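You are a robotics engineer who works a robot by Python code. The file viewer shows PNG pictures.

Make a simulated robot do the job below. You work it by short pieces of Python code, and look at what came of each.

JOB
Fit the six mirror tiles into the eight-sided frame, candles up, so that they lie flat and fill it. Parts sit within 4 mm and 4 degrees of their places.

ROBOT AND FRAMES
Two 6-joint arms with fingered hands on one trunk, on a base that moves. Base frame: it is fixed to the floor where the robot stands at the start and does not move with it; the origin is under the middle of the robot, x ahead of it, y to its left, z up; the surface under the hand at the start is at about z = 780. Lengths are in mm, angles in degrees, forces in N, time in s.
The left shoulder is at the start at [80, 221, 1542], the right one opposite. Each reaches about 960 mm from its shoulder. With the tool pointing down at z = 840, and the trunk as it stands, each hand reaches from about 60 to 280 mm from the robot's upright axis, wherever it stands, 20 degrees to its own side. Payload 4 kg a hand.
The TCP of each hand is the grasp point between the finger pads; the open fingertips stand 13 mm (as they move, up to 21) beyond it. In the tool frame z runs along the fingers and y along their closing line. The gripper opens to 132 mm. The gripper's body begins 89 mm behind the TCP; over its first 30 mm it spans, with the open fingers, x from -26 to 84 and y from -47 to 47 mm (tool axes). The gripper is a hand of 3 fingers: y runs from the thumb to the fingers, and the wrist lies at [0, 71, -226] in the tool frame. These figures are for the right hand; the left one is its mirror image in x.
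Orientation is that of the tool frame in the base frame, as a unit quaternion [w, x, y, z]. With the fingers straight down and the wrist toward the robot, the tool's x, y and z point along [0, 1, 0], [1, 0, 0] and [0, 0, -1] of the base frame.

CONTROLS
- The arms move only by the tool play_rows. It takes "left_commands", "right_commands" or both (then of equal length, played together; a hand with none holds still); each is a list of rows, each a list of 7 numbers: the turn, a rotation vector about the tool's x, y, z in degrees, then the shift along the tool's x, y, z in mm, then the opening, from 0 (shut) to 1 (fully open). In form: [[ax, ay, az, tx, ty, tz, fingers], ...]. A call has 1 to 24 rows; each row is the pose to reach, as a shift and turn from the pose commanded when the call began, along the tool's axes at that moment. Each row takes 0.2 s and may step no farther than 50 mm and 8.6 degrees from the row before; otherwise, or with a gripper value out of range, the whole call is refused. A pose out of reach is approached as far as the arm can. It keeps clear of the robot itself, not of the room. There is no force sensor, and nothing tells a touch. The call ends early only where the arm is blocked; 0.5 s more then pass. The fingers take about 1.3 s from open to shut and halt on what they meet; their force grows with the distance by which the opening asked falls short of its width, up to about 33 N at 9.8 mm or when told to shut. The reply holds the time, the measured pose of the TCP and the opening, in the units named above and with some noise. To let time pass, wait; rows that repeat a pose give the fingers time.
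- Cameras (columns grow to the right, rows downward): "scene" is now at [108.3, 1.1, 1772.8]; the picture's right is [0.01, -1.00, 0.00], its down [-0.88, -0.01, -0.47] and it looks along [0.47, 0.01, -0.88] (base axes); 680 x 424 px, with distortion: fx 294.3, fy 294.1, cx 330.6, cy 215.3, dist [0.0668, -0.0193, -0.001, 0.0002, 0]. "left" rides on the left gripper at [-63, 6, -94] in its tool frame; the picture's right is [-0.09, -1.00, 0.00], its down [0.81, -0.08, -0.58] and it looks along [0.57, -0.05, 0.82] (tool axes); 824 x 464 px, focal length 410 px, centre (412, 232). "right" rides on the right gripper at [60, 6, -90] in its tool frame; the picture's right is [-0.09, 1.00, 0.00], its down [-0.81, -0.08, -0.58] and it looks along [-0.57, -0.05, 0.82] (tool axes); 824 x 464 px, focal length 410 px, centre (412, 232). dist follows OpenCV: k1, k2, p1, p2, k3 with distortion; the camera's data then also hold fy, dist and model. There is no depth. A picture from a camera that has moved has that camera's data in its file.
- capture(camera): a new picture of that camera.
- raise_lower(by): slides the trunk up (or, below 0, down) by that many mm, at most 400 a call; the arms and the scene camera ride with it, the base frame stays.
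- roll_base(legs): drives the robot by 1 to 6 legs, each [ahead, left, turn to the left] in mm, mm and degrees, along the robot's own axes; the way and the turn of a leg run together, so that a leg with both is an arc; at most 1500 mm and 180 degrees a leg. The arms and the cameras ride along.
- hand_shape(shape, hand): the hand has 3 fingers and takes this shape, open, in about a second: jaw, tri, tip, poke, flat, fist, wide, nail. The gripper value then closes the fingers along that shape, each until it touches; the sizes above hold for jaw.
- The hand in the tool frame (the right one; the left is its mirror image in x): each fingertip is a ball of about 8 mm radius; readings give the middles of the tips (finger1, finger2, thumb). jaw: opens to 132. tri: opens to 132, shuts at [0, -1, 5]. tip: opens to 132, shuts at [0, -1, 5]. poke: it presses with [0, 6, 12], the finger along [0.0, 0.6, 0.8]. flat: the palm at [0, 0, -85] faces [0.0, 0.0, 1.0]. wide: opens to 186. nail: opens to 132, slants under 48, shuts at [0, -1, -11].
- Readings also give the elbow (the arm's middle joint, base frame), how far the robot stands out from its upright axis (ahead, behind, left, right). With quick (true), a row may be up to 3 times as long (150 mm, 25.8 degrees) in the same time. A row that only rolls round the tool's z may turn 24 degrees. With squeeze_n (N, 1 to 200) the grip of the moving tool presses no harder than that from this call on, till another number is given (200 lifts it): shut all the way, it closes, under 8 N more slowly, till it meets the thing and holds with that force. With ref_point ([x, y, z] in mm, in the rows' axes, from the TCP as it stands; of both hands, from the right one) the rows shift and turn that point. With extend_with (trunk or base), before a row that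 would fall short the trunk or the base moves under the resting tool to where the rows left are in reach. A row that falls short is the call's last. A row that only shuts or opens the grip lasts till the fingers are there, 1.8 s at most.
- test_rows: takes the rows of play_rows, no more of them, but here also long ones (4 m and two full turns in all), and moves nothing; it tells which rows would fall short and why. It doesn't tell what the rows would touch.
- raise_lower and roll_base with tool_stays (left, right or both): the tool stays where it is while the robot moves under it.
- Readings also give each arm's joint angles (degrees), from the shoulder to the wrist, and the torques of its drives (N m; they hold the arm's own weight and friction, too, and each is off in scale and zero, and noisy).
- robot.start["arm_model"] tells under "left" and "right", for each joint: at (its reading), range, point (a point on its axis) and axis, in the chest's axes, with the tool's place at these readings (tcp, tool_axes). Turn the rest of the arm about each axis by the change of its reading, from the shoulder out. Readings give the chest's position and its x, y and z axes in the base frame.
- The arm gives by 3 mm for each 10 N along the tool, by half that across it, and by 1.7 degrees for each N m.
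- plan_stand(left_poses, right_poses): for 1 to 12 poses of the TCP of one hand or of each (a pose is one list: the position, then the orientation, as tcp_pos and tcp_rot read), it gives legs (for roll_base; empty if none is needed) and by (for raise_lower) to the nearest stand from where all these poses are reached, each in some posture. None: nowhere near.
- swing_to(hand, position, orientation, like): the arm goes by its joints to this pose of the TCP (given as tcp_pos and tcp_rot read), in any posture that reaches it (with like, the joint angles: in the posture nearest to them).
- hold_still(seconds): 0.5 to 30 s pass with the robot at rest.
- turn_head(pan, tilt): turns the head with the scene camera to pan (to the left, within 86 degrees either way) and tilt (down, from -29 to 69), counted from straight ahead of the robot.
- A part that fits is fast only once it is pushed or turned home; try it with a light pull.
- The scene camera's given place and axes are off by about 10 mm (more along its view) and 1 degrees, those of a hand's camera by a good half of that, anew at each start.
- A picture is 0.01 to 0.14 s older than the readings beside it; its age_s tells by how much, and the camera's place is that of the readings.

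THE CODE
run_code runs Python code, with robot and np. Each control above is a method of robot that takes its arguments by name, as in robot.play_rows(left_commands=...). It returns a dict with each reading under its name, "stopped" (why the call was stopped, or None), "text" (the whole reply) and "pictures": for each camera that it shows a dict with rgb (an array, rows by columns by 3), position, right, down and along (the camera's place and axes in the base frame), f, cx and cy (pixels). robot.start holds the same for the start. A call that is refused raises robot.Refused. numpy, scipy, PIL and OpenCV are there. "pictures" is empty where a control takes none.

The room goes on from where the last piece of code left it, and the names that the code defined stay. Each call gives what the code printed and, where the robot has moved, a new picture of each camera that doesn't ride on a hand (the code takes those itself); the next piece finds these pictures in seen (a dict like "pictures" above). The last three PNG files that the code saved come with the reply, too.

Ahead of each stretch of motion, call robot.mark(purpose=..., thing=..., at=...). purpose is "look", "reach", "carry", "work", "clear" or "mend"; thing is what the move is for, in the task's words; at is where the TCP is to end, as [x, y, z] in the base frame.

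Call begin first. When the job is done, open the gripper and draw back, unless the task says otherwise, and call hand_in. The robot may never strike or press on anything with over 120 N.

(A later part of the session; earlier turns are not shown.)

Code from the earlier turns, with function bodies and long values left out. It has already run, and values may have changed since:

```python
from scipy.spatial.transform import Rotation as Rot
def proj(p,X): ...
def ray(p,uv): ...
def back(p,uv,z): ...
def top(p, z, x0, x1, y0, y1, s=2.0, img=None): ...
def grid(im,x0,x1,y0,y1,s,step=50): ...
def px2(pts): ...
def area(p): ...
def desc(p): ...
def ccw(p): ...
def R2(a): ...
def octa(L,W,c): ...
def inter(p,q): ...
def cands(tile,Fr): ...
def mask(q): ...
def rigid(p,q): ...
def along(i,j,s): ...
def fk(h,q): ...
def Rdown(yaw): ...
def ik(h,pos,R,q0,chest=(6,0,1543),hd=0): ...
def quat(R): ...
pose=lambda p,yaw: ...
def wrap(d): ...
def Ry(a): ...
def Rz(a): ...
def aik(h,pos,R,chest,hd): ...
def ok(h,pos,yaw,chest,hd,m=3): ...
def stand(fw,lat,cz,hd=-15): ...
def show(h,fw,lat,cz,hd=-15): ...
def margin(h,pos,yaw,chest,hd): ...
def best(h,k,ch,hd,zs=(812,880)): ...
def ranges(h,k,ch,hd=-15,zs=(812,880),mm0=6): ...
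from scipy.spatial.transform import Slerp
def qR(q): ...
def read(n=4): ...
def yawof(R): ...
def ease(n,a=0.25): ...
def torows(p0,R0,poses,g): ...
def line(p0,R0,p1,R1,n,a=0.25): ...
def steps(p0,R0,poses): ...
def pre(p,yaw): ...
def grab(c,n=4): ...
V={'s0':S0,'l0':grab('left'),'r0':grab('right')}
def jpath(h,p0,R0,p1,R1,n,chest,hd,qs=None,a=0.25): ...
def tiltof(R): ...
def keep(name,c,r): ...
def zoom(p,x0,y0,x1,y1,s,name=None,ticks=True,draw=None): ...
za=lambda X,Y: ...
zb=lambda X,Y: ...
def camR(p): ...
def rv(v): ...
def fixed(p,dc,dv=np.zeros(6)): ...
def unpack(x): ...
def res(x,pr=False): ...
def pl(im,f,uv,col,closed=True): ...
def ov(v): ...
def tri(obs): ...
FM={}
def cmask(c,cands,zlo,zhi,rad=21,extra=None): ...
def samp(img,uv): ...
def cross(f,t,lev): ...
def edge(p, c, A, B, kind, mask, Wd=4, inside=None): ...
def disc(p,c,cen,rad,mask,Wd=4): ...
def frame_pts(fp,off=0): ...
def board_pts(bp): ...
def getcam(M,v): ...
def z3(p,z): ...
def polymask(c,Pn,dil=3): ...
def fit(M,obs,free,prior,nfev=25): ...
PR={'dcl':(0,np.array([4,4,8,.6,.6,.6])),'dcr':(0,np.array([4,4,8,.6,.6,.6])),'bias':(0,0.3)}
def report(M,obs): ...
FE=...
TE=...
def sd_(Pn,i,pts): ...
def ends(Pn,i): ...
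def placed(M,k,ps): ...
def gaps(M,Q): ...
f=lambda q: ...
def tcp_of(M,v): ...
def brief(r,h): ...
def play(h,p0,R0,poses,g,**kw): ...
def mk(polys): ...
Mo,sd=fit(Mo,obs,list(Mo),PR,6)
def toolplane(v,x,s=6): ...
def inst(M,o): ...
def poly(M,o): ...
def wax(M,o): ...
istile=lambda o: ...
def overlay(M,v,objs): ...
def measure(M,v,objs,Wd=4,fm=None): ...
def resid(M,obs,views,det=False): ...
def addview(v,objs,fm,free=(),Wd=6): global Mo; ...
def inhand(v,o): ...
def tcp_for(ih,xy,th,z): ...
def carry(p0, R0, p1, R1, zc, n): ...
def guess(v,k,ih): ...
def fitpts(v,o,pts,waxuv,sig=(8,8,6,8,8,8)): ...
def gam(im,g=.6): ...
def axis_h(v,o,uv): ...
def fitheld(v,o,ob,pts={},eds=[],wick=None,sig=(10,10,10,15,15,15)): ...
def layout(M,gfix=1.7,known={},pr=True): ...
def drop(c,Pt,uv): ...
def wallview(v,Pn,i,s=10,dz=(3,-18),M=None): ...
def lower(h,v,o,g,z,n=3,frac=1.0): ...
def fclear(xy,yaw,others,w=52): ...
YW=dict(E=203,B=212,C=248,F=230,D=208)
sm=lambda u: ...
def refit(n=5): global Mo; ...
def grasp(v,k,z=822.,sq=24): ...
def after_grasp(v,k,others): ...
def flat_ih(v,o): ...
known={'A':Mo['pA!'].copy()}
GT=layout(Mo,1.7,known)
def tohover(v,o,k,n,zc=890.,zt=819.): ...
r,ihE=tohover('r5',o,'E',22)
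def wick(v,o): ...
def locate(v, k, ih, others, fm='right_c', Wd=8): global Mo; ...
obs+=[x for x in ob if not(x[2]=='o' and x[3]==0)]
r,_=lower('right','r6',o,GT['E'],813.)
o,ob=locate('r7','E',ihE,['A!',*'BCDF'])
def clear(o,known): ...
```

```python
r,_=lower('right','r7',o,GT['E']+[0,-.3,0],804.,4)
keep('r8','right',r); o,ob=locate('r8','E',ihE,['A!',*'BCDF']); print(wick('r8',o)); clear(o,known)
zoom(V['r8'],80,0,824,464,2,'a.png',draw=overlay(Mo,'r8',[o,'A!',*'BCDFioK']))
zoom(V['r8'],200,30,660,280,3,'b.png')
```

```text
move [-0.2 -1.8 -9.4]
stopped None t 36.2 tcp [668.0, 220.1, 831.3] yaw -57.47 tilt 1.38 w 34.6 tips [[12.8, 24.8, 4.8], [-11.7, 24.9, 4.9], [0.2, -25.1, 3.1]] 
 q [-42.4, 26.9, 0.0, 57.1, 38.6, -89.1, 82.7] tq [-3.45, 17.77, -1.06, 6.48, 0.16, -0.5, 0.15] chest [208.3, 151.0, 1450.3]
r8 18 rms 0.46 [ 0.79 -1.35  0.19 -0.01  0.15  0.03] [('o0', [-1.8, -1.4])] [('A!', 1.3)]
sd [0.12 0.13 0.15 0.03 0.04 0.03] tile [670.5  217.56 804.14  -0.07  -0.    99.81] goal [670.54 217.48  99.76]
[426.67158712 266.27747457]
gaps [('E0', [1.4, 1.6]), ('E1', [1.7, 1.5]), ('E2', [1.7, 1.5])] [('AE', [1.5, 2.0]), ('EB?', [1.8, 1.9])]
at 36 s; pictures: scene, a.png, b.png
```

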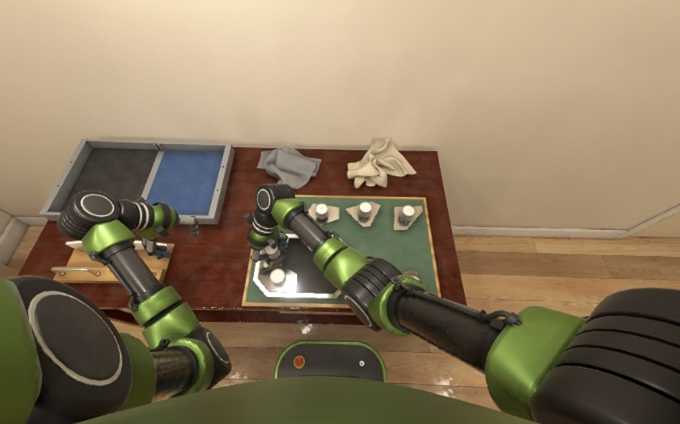

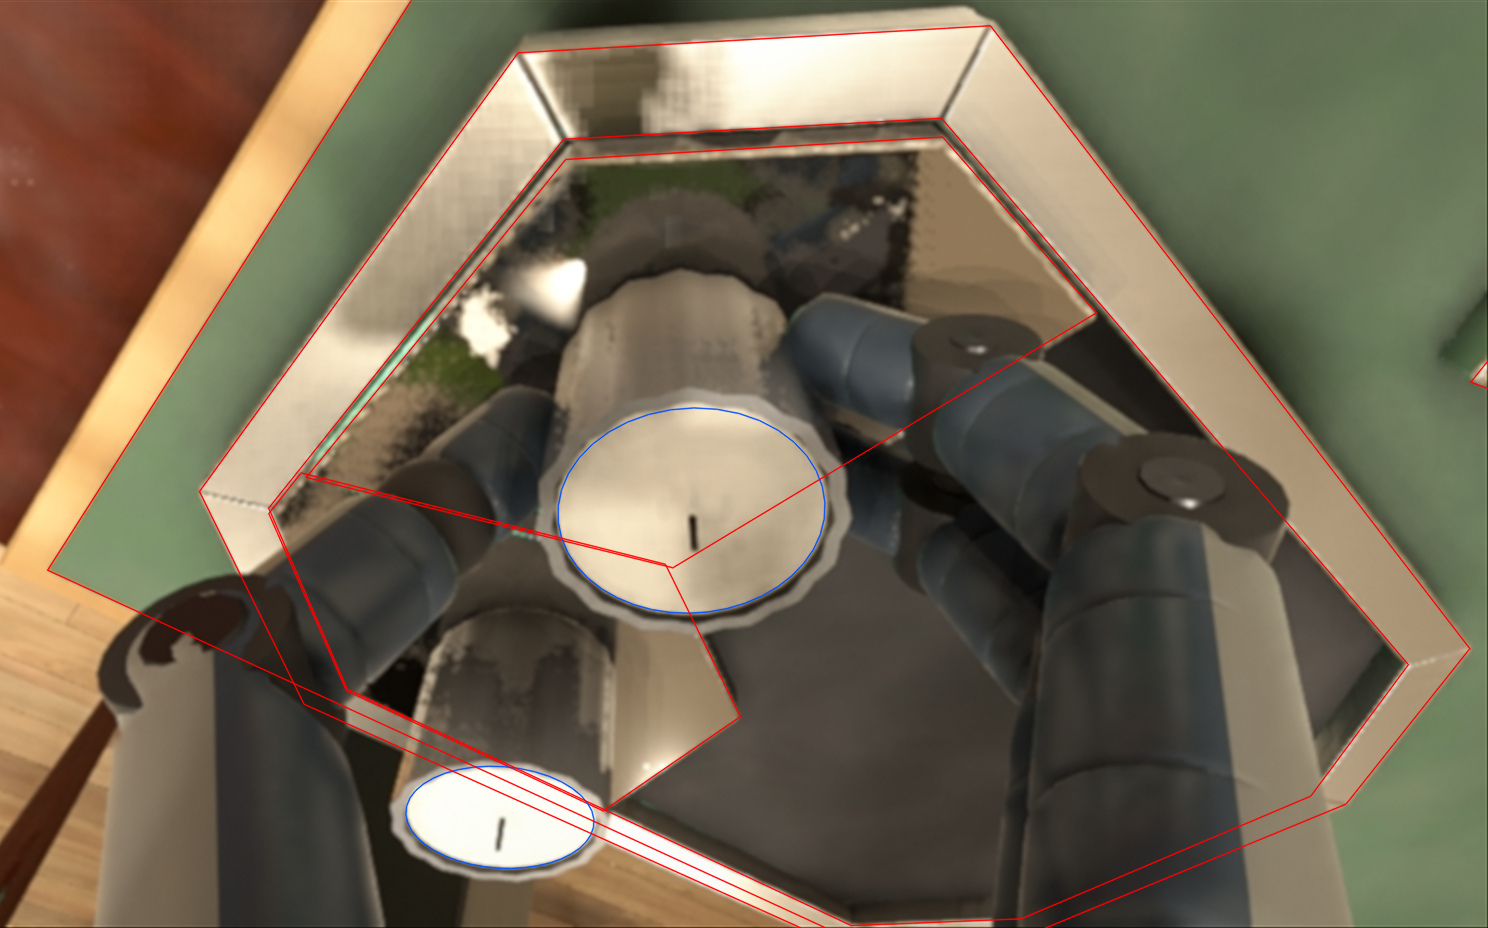

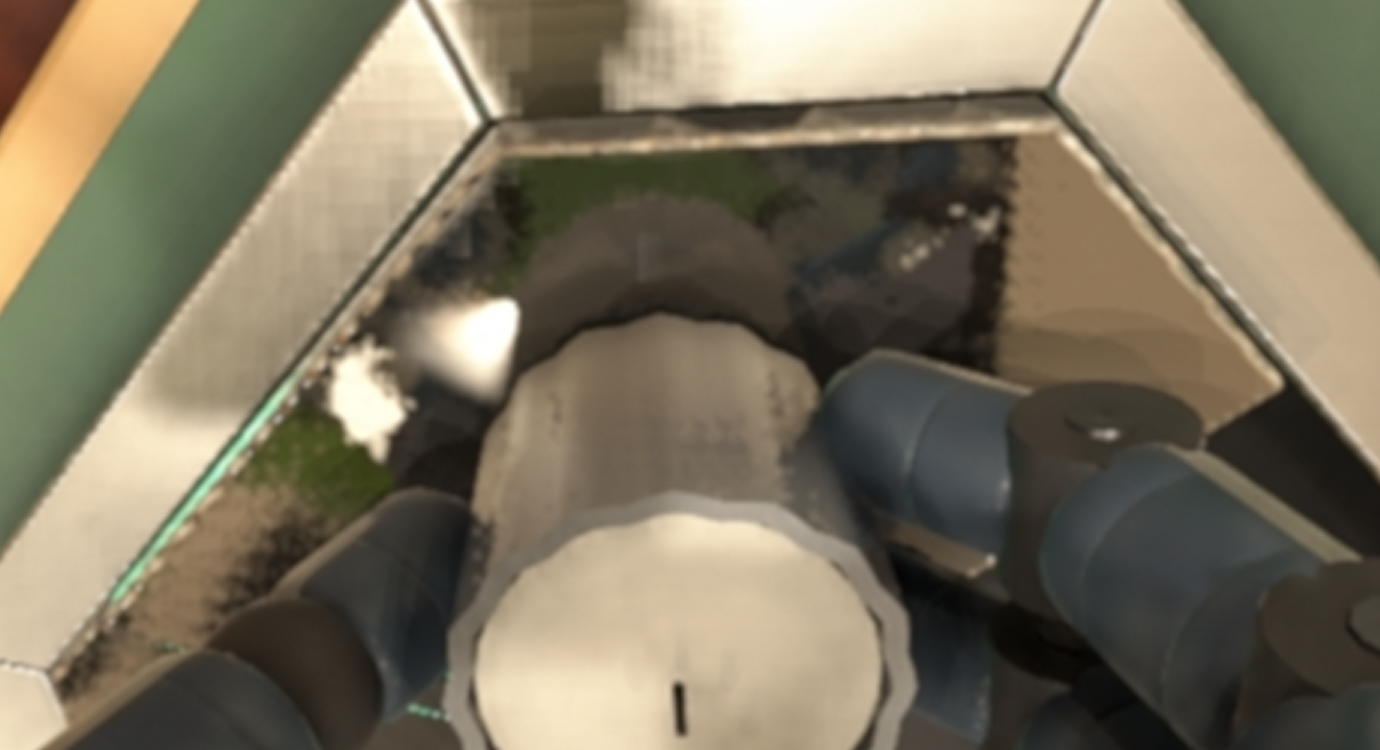

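```python
def setdown(v,o,k,z=800.3,w=.42,dxy=(0,0)):
    p0,R0=tcp_of(Mo,v); p1=p0+[dxy[0],dxy[1],z-Mo['p'+o][2]]; print('down',(p1-p0).round(1))
    ps=line(p0,R0,p1,R0,2); return play('right',p0,R0,ps+[ps[-1]],[0,0,w])
def check(v,k,others):
    o=k+'!'; Mo['p'+o]=GT[k].copy(); PR['p'+o]=(GT[k].copy(),3.)
    ob=addview(v,[o,*others,*'ioK'],FM['right_h']|FM['right_m'],['p'+o],Wd=5); print([(x[2],x[3]) for x in ob if x[0]=='e' and '!' in x[2]]); known[k]=Mo['p'+o].copy(); clear(o,known); return ob
FM['right_m']=mk([[(105,464),(100,340),(125,300),(185,285),(245,232),(292,190),(325,193),(340,225),(300,290),(240,358),(275,464)],[(585,464),(600,360),(550,290),(500,245),(500,152),(530,136),(585,152),(640,158),(675,213),(765,245),(775,464)]])
r=setdown('r8',o,'E')
keep('r9','right',r); ob=check('r9','E',['A!',*'BCDF'])
zoom(V['r9'],80,0,824,464,2,'a.png',draw=overlay(Mo,'r9',['E!','A!',*'BCDFioK']))
zoom(V['r9'],200,30,660,330,3,'b.png')
```

```text
down [ 0.   0.  -3.8]
stopped None t 37.6 tcp [668.4, 220.7, 827.6] yaw -57.47 tilt 1.38 w 54.2 tips [[12.2, 35.2, 4.4], [-11.8, 34.9, 4.7], [-0.6, -35.7, 3.7]] 
 q [-42.4, 27.2, 0.0, 56.1, 38.6, -88.5, 82.2] tq [-3.17, 16.92, -1.01, 6.1, 0.06, -0.54, 0.17] chest [208.1, 150.9, 1450.3]
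r9 20 rms 0.51 [ 0.42 -0.9  -0.84  0.05 -0.02  0.03] [('E!0', [0.6, 1.2]), ('o0', [-2.1, -1.2])] [('E!', 0.7), ('A!', 1.5)]
pE! [670.38 217.6   99.44] [0.07 0.08 0.15]
[('E!', 0), ('E!', 1), ('E!', 2), ('A!', 2), ('A!', 3)]
gaps [('E0', [1.0, 1.7]), ('E1', [1.7, 1.8]), ('E2', [1.8, 2.0])] [('AE', [1.8, 1.8]), ('EB', [1.4, 2.1])]
at 38 s; pictures: scene, a.png, b.png
```

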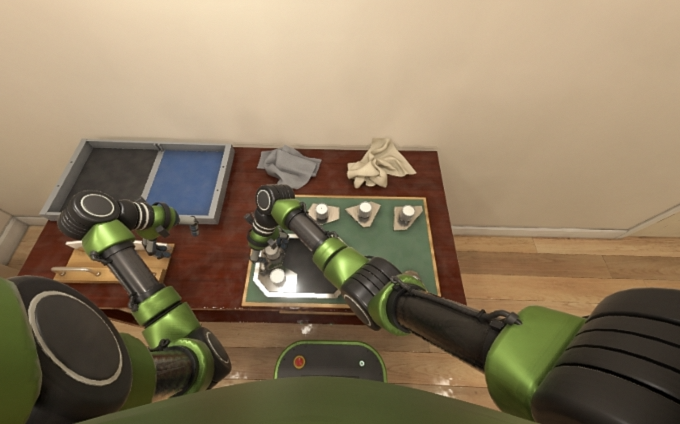

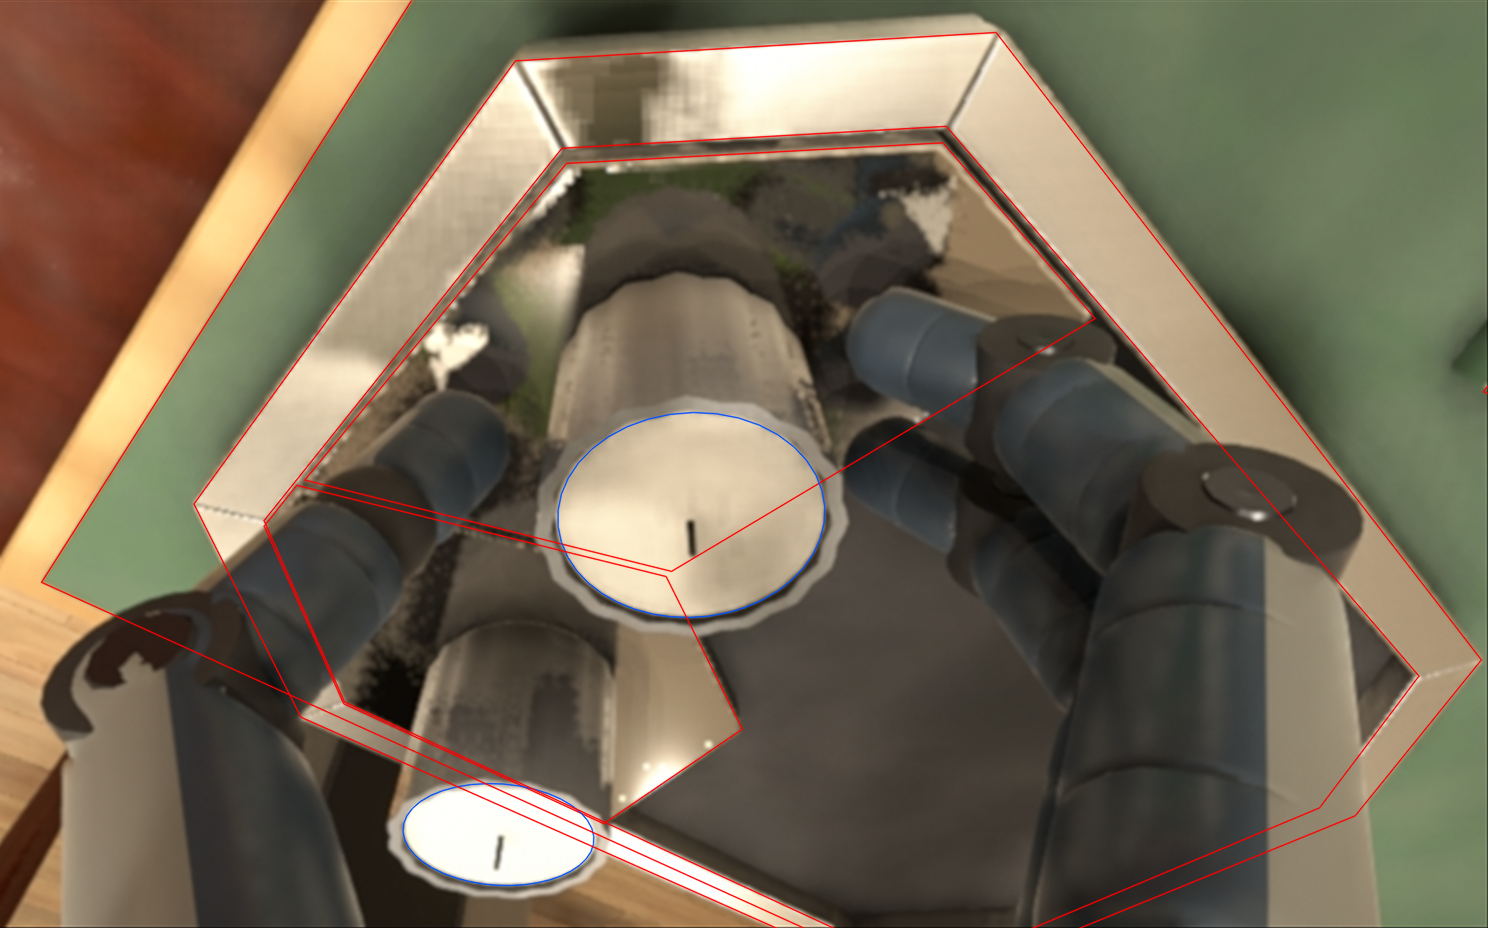

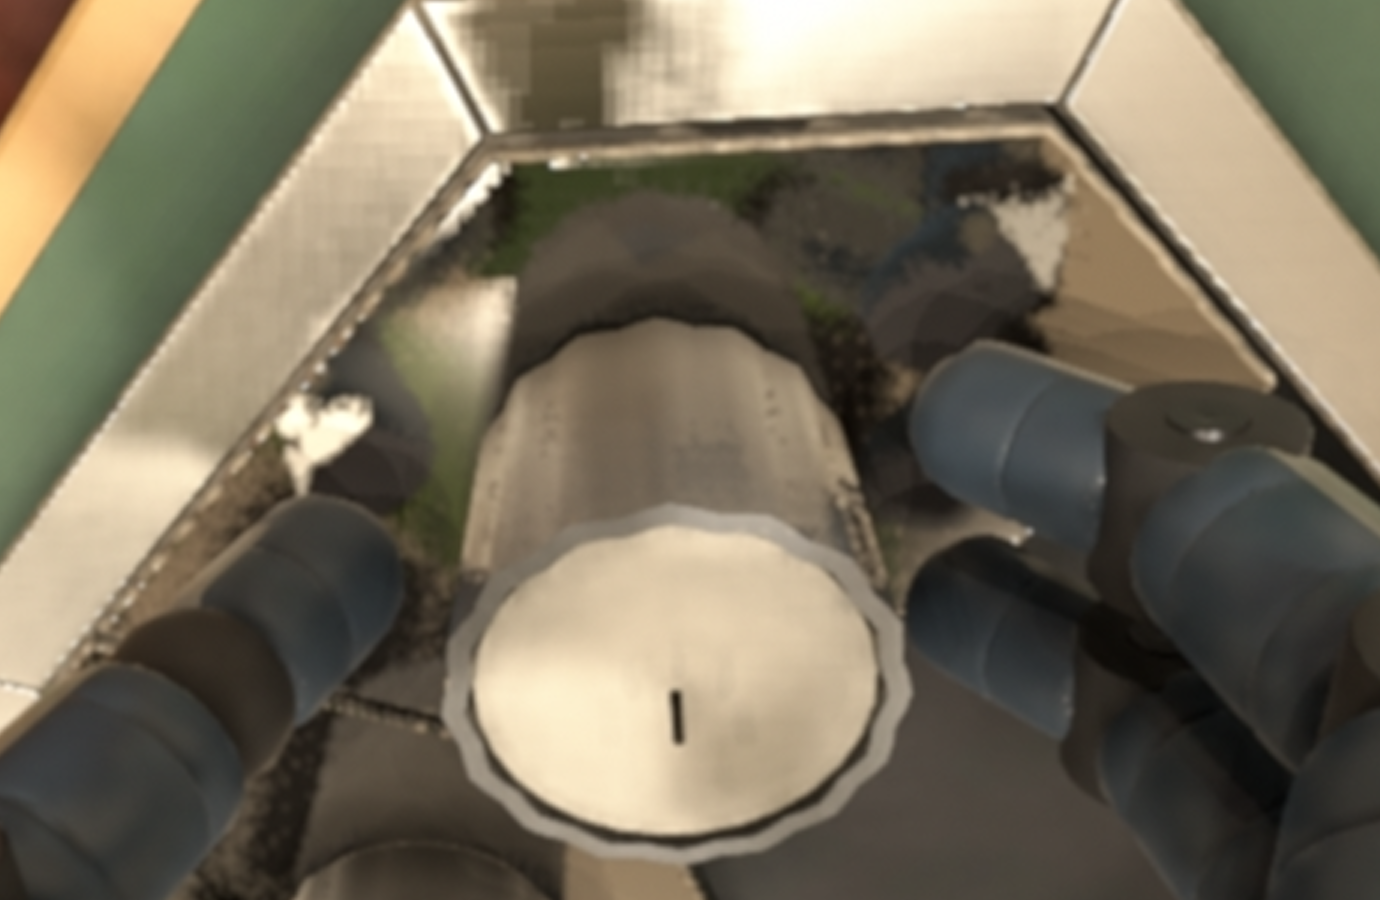

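```python
obs+=[x for x in ob if not(x[2]=='o' and x[3]==0)]
def carry(p0,R0,p1,R1,zc,n,f0=.6):
    sl=Slerp([0,1],Rot.from_matrix([R0,R1])); out=[]
    nu=max(3,int(np.ceil((zc-p0[2])/16))); nd=max(2,int(np.ceil((zc-p1[2])/13))); i0=nu*f0; i1=n-nd*0.6
    E=np.r_[0,ease(200,.25)]
    for i in range(1,n+1):
        s=float(np.interp((i-i0)/(i1-i0),np.linspace(0,1,201),E))
        z=p0[2]+(zc-p0[2])*sm(i/nu)-(zc-p1[2])*sm((i-(n-nd))/nd)
        out.append((np.r_[p0[:2]+(p1[:2]-p0[:2])*s,z],sl(min(s,1)).as_matrix()))
    return out
def tonext(v,k,zc=888.):
    p0,R0=tcp_of(Mo,v); p1,R1=np.r_[Mo['c'+k],872],Rdown(YW[k])
    for n in range(9,25):
        ps=carry(p0,R0,p1,R1,zc,n,.7); a,b=steps(p0,R0,ps)
        if a<42 and b<8.4: break
    robot.mark(purpose='reach',thing='mirror tile %s (by its candle)'%k,at=[*map(float,Mo['c'+k]),822])
    return play('right',p0,R0,ps,[.42]*4+[.5]*(n-4))
r=tonext('r9','B')
keep('r10','right',r); ob=addview('r10',['A!','E!',*'BCDFioK'],FM['right_h']); obs+=ob; refit(4)
zoom(V['r10'],0,0,824,464,1.8,'a.png',draw=overlay(Mo,'r10',['A!','E!',*'BCDFioK']))
```

```text
stopped None t 42.0 tcp [776.0, 35.9, 871.1] yaw -147.64 tilt 0.47 w 65.4 tips [[12.2, 40.6, 5.0], [-12.6, 40.8, 4.6], [0.1, -42.4, 4.5]] 
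 q [-24.4, 18.0, 0.0, 77.2, 17.2, -58.8, 153.3] tq [-3.22, 14.96, -1.01, 6.57, -0.17, 0.08, 0.12] chest [207.5, 149.7, 1449.7]
r10 25 rms 0.62 [-0.53 -0.53  0.04 -0.07 -0.02 -0.03] [('E!3', [1.0, 0.6]), ('B3', [0.9, 0.8]), ('i4', [1.6, 1.4]), ('o3', [-2.3, -0.5]), ('o6', [-0.9, -1.0])] [('E!', 0.6), ('B', 0.5)]
dcl [  3.5   -1.15 -10.98   0.19   0.25  -0.58] [0.44 0.9  1.09 0.04 0.06 0.06]
dcr [ -0.56  -3.25 -16.62  -0.41  -0.42   0.29] [0.31 0.86 1.1  0.04 0.05 0.06]
z [795.66 800.08 835.35 786.15] [1.32 1.32 1.32 1.33]
zp [801.74] [1.32]
fp [ 614.03  133.38 -105.29  272.07  178.18   40.68   12.25] [0.31 0.28 0.06 0.26 0.19 0.06 0.05]
bias [0.59 0.59 0.37 0.78 0.81 0.66] [0.05 0.04 0.08 0.06 0.04 0.09]
pA! [583.38 213.87  -0.11] [0.39 0.33 0.13]
pE! [670.26 217.89  99.64] [0.38 0.33 0.19]
at 42 s; pictures: scene, a.png
```

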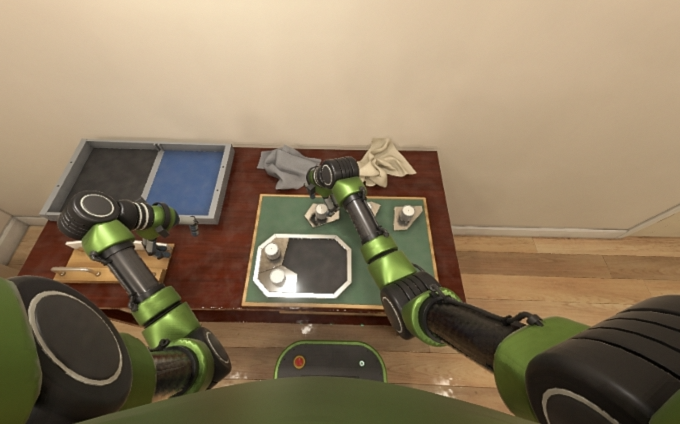

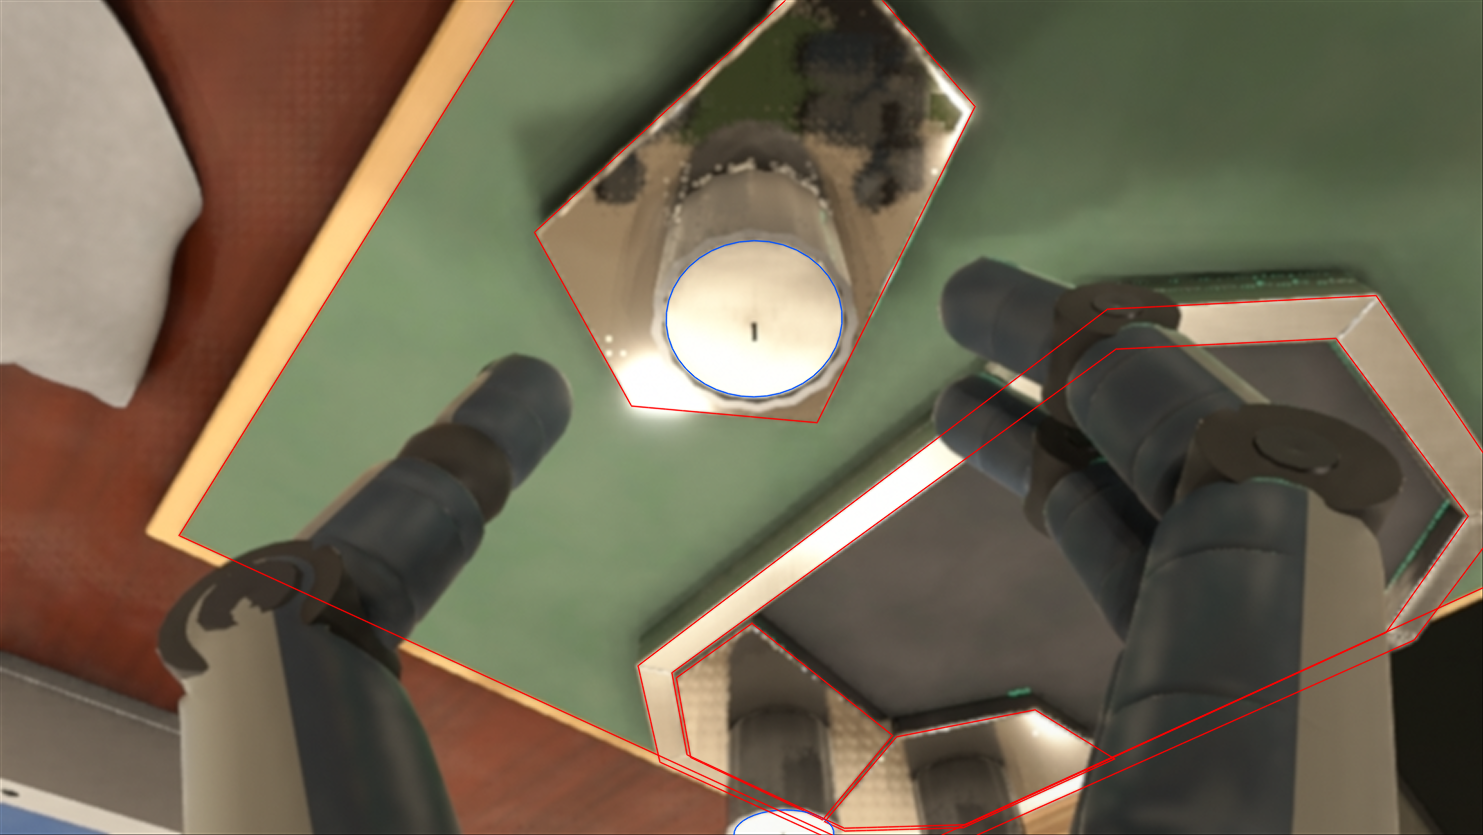

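```python
known={k:Mo['p'+k+'!'].copy() for k in 'AE'}; GT=layout(Mo,1.7,known)
r=grasp('r10','B',Mo['z'][0]+27)
keep('r11','right',r); o,ob,ihB=after_grasp('r11','B',['A!','E!',*'CDF']); obs+=[x for x in ob if x[2]!=o]; print(wick('r11',o),[(x[2],x[3]) for x in ob if x[0]=='e' and x[2]==o])
zoom(V['r11'],0,0,824,464,1.8,'a.png',draw=overlay(Mo,'r11',[o,'A!','E!',*'CDFioK']))
```

```text
[('A4', [1.5, 1.7]), ('A5', [0.8, 0.7]), ('A0', [0.6, 0.5]), ('E0', [1.2, 1.8]), ('E1', [1.7, 1.7]), ('E2', [1.9, 1.9]), ('B2', [1.6, 1.9]), ('C0', [1.6, 1.7]), ('C1', [1.7, 1.7]), ('D1', [1.7, 1.6]), ('D2', [1.4, 1.6]), ('D3', [1.6, 1.8]), ('F4', [2.0, 2.3]), ('F5', [1.4, 1.4])]
[('AE', [1.6, 2.0]), ('AB', [2.3, 2.5]), ('AF', [4.1, 2.8]), ('EB', [1.8, 2.3]), ('BC', [1.9, 2.1]), ('BF', [2.6, 2.3]), ('CD', [1.9, 1.9]), ('CF', [3.2, 2.7]), ('DF', [2.6, 1.1])]
{'B': [647.4, 145.9, 89.9], 'C': [649.7, 66.3, -20.0], 'D': [578.2, 35.1, 40.0], 'F': [553.7, 111.1, 9.3], 'A': [583.4, 213.9, -0.1], 'E': [670.3, 217.9, 99.6]}
in [ -1.7   0.3 -47.7]
stopped None t 45.9 tcp [773.3, 38.1, 822.0] yaw -148.15 tilt 0.23 w 35.7 tips [[12.3, 25.5, 5.2], [-11.9, 25.3, 4.6], [0.5, -25.1, 3.0]] 
 q [-24.7, 18.1, 0.0, 68.9, 18.2, -50.5, 151.0] tq [-2.54, 15.27, -0.99, 7.13, -0.18, -0.05, 0.11] chest [207.7, 149.8, 1449.7]
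r11 17 rms 0.32 [ 0.58 -0.49 -1.25 -0.07 -0.06 -0.  ] [('E!3', [0.4, 1.1])] [('B@r11', 0.6)]
pB@r11 [772.53  36.01 796.27   0.07  -0.91  -0.15] [0.11 0.22 0.14 0.11 0.16 0.12]
in hand [ 0.7  1.7 25.9]
[426.025321   265.28250689] [('B@r11', 0), ('B@r11', 1), ('B@r11', 2), ('B@r11', 3), ('B@r11', 4)]
at 46 s; pictures: scene, a.png
```

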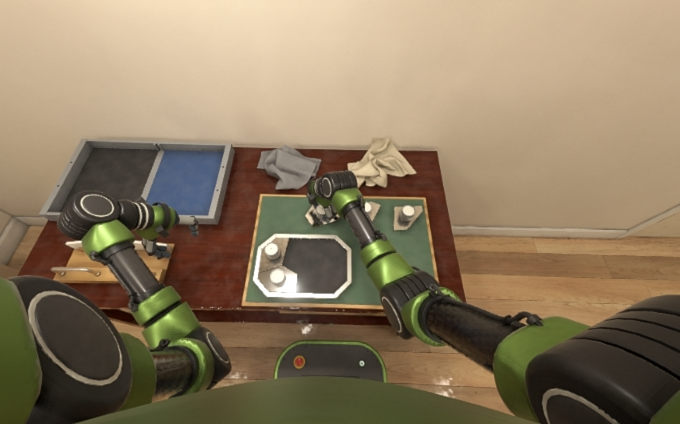

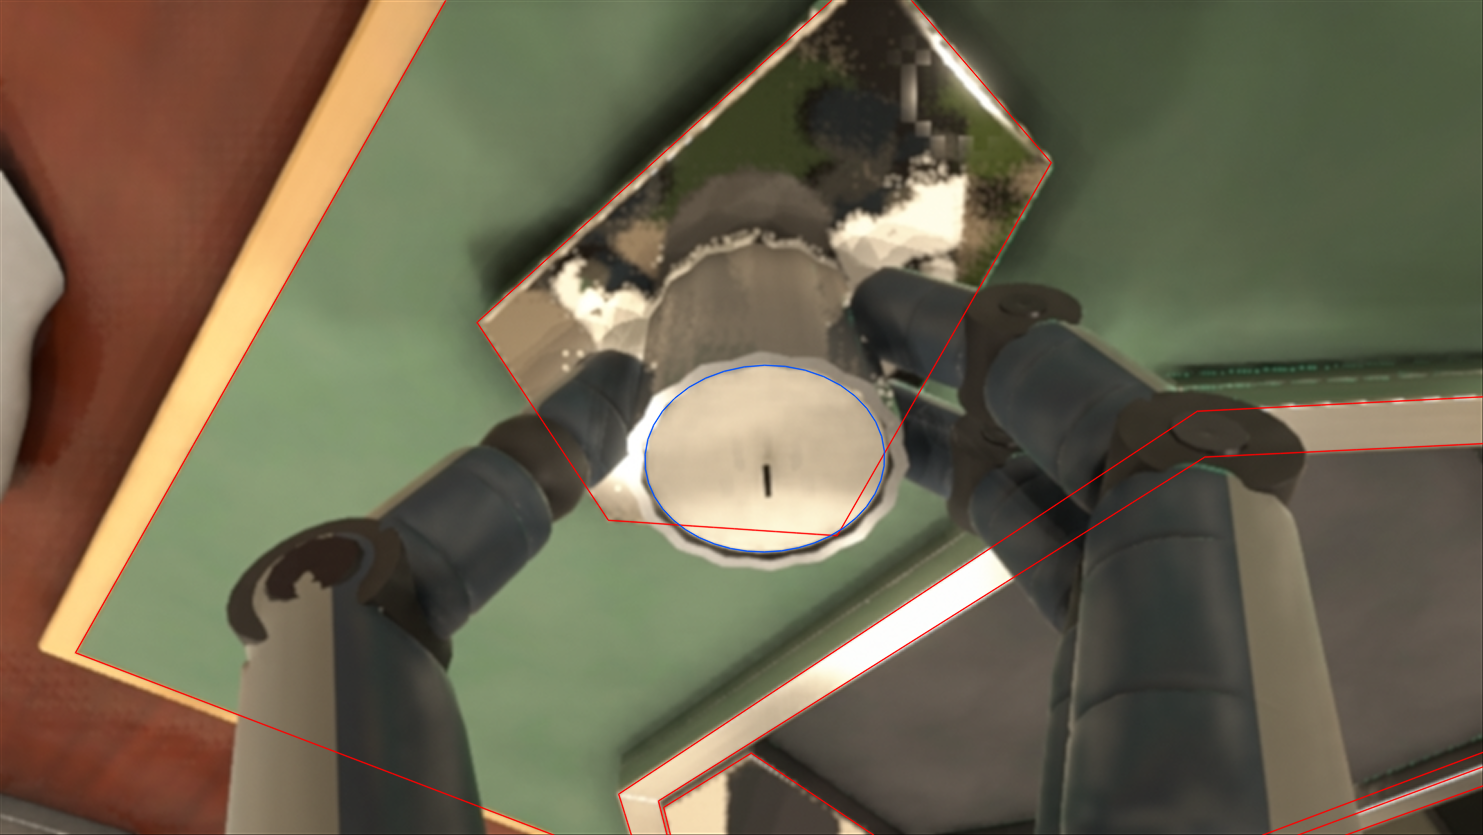

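```python
def tohover(v,o,k,zc=892.,zt=816.):
    p0,R0=tcp_of(Mo,v); ihf=inhand(v,o); p1,R1=tcp_for(ihf,GT[k][:2],GT[k][2],zt); print('to',p1.round(1),yawof(R1).round(1),tiltof(R1).round(1))
    for n in range(13,25):
        ps=carry(p0,R0,p1,R1,zc,n,.65); a,b=steps(p0,R0,ps)
        if a<36 and b<8.2: break
    robot.mark(purpose='carry',thing='mirror tile '+k,at=[float(p1[0]),float(p1[1]),float(p1[2]-15)])
    return play('right',p0,R0,ps,0),ihf
r,ihB=tohover('r11',o,'B')
oth=['A!','E!',*'CDF']
keep('r12','right',r); o,ob=locate('r12','B',ihB,oth); print(wick('r12',o)); clear(o,known)
zoom(V['r12'],0,0,824,464,1.8,'a.png',draw=overlay(Mo,'r12',[o,*oth,*'ioK']))
```

```text
to [645.8 147.5 841.9] -58.1 1.0
stopped None t 50.6 tcp [646.0, 146.7, 843.9] yaw -57.95 tilt 0.81 w 35.4 tips [[12.3, 25.5, 5.2], [-11.9, 25.3, 4.6], [0.5, -25.1, 3.0]] 
 q [-35.7, 16.6, 0.0, 74.7, 38.9, -98.1, 82.2] tq [-2.94, 14.75, -1.02, 6.57, 0.15, -0.48, 0.11] chest [207.5, 150.0, 1449.7]
r12 19 rms 0.75 [-0.2  -0.29 -0.66 -0.02 -0.02  0.01] [('A!1', [2.8, 0.4]), ('E!4', [0.9, 1.5]), ('o0', [-1.1, -0.8]), ('o4', [-0.6, -1.8])] [('A!', 1.0), ('E!', 0.4)]
sd [0.11 0.12 0.08 0.02 0.03 0.03] tile [647.11 145.27 817.09   0.26   0.07  90.04] goal [647.35 145.94  89.89]
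[424.97437673 265.20032737]
gaps [('B2', [1.7, 1.9])] [('AB', [2.5, 2.9]), ('EB', [2.3, 3.1]), ('BC?', [1.3, 1.3]), ('BF?', [2.2, 1.8])]
at 51 s; pictures: scene, a.png
```

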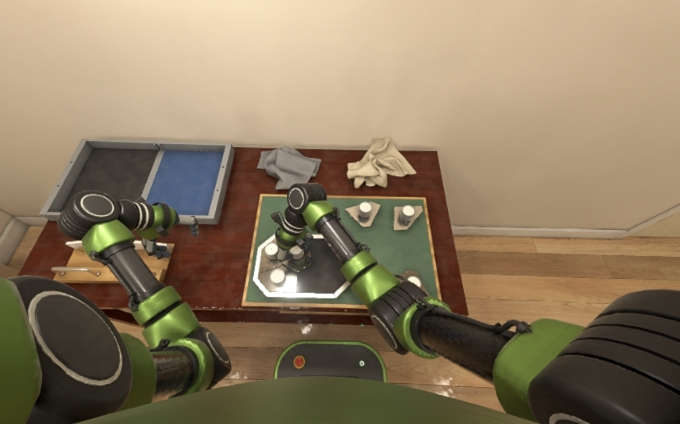

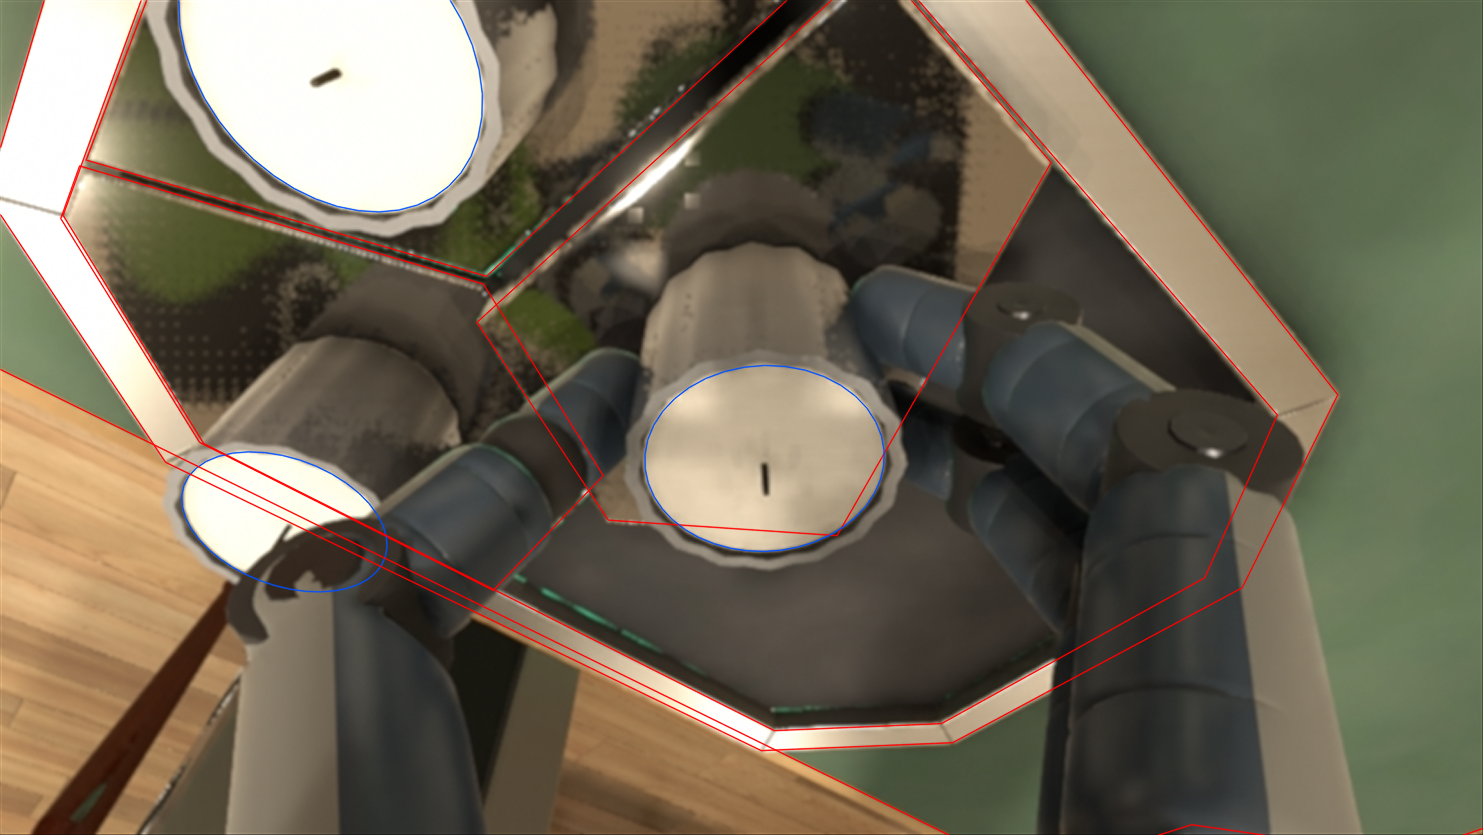

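```python
def good(ob,lim=1.3):
    D=resid(Mo,ob,sorted({x[1] for x in ob}),True); return [x for x,d in zip(ob,D) if x[0]=='d' or np.abs(d).max()<lim]
obs+=good(ob)
r,_=lower('right','r12',o,GT['B']+[0,-.2,0],804.5,4)
keep('r13','right',r); o,ob=locate('r13','B',ihB,oth); print(wick('r13',o)); clear(o,known)
zoom(V['r13'],0,0,824,464,1.8,'a.png',draw=overlay(Mo,'r13',[o,*oth,*'ioK']))
```

```text
move [  0.2   0.6 -12.6]
stopped None t 51.7 tcp [644.7, 148.0, 829.9] yaw -57.95 tilt 0.98 w 35.4 tips [[12.3, 25.5, 5.2], [-11.9, 25.3, 4.6], [0.5, -25.1, 3.0]] 
 q [-36.0, 16.7, 0.0, 72.4, 38.4, -96.0, 80.9] tq [-2.97, 14.82, -0.99, 6.45, 0.18, -0.48, 0.12] chest [207.5, 150.0, 1449.7]
r13 16 rms 0.57 [ 0.55  0.49 -0.57 -0.15  0.14  0.15] [('i0', [-1.0, -0.7]), ('i5', [1.8, 1.2]), ('o0', [-1.0, -0.9])] [('A!', 1.6), ('E!', 0.3)]
sd [0.09 0.13 0.09 0.02 0.03 0.03] tile [647.21 146.33 803.77   0.04  -0.28  90.13] goal [647.35 145.94  89.89]
[424.98551677 265.30294558]
gaps [('B2', [1.9, 2.1])] [('AB', [1.8, 2.3]), ('EB', [1.2, 2.1]), ('BC?', [2.5, 2.3]), ('BF?', [2.7, 2.2])]
at 52 s; pictures: scene, a.png
```

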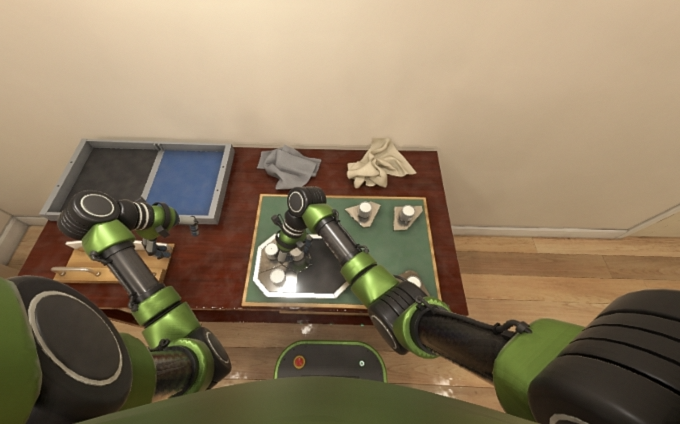

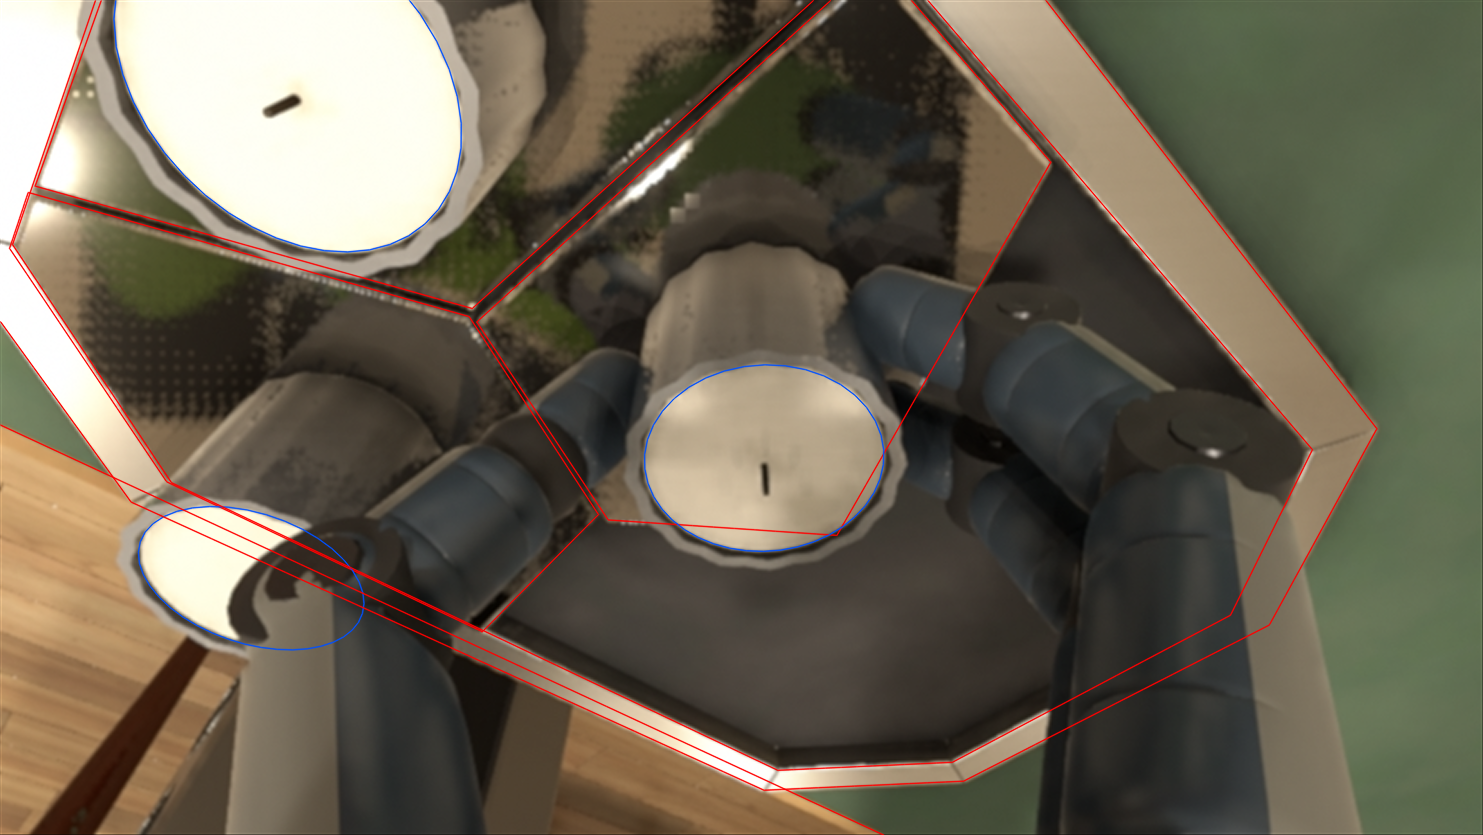

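```python
r=setdown('r13',o,'B',800.6)
keep('r14','right',r); ob=check('r14','B',oth)
zoom(V['r14'],0,0,824,464,1.8,'a.png',draw=overlay(Mo,'r14',['B!',*oth,*'ioK']))
```

```text
down [ 0.   0.  -3.2]
stopped None t 53.1 tcp [645.9, 148.9, 828.8] yaw -57.95 tilt 0.98 w 55.3 tips [[12.2, 34.6, 4.4], [-12.1, 34.9, 5.0], [0.5, -37.2, 3.9]] 
 q [-36.0, 16.7, 0.0, 72.0, 38.4, -95.7, 80.6] tq [-3.09, 14.05, -1.02, 6.22, 0.06, -0.56, 0.17] chest [207.3, 150.0, 1449.7]
r14 22 rms 0.55 [-0.45 -0.61 -0.28 -0.01  0.01  0.07] [('E!4', [0.3, 0.9]), ('i0', [-0.0, -1.0]), ('i5', [1.9, 1.3]), ('o0', [-1.1, -0.6])] [('B!', 1.1), ('A!', 1.6), ('E!', 0.7)]
pB! [646.49 145.96  89.83] [0.06 0.08 0.1 ]
[('B!', 1), ('B!', 2), ('B!', 3), ('B!', 4), ('A!', 1), ('A!', 2), ('A!', 3), ('E!', 3), ('E!', 4)]
gaps [('B2', [2.4, 2.7])] [('AB', [1.7, 1.9]), ('EB', [2.2, 2.5]), ('BC', [1.9, 2.3]), ('BF', [1.7, 1.5])]
at 53 s; pictures: scene, a.png
```

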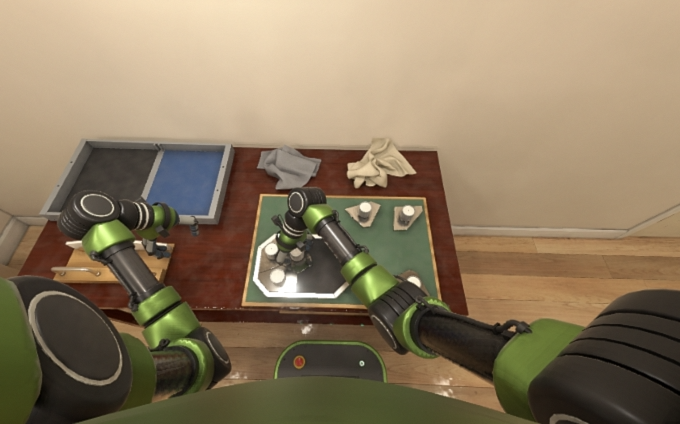

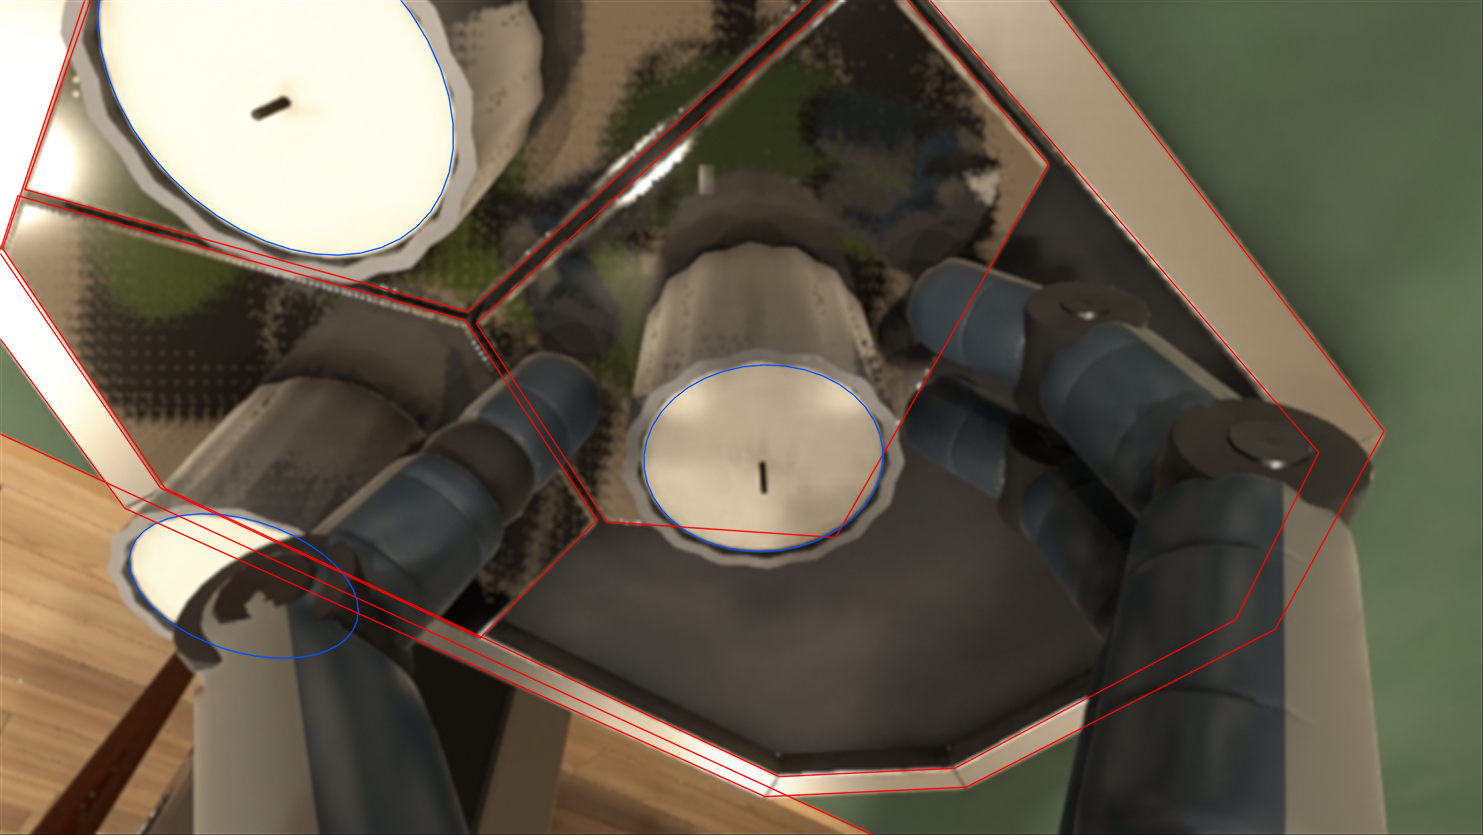

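```python
obs+=good(ob)
r=tonext('r14','C')
keep('r15','right',r); ob=addview('r15',['A!','E!','B!',*'CDFioK'],FM['right_h']); obs+=good(ob); refit(4)
zoom(V['r15'],0,0,824,464,1.8,'a.png',draw=overlay(Mo,'r15',['A!','E!','B!',*'CDFioK']))
```

```text
stopped None t 56.3 tcp [743.7, -104.9, 871.9] yaw -112.01 tilt 0.11 w 64.7 tips [[12.2, 41.0, 5.0], [-11.9, 41.1, 5.3], [-0.3, -42.0, 4.3]] 
 q [-4.9, 18.1, 0.0, 77.2, 39.0, -86.4, 102.6] tq [-3.38, 14.77, -1.07, 6.72, 0.01, -0.26, 0.11] chest [207.4, 150.4, 1450.0]
r15 27 rms 0.39 [-0.64 -0.03 -1.37  0.09  0.01 -0.02] [('C3', [1.1, 1.7])] [('C', 0.3), ('D', 2.4)]
dcl [  3.48  -1.05 -10.94   0.2    0.25  -0.59] [0.42 0.87 1.07 0.04 0.05 0.06]
dcr [ -0.59  -3.36 -16.3   -0.42  -0.42   0.28] [0.28 0.83 1.07 0.03 0.05 0.06]
z [795.68 800.09 835.3  786.13] [1.3 1.3 1.3 1.3]
zp [801.65] [1.3]
fp [ 614.    133.45 -105.28  272.    178.2    40.7    12.25] [0.29 0.26 0.06 0.24 0.17 0.05 0.04]
bias [0.58 0.59 0.4  0.75 0.85 0.69] [0.04 0.03 0.07 0.05 0.03 0.08]
pA! [583.09 213.8   -0.16] [0.35 0.3  0.13]
pE! [670.12 217.89  99.63] [0.34 0.3  0.1 ]
pB! [646.56 146.09  89.9 ] [0.3  0.28 0.13]
at 56 s; pictures: scene, a.png
```

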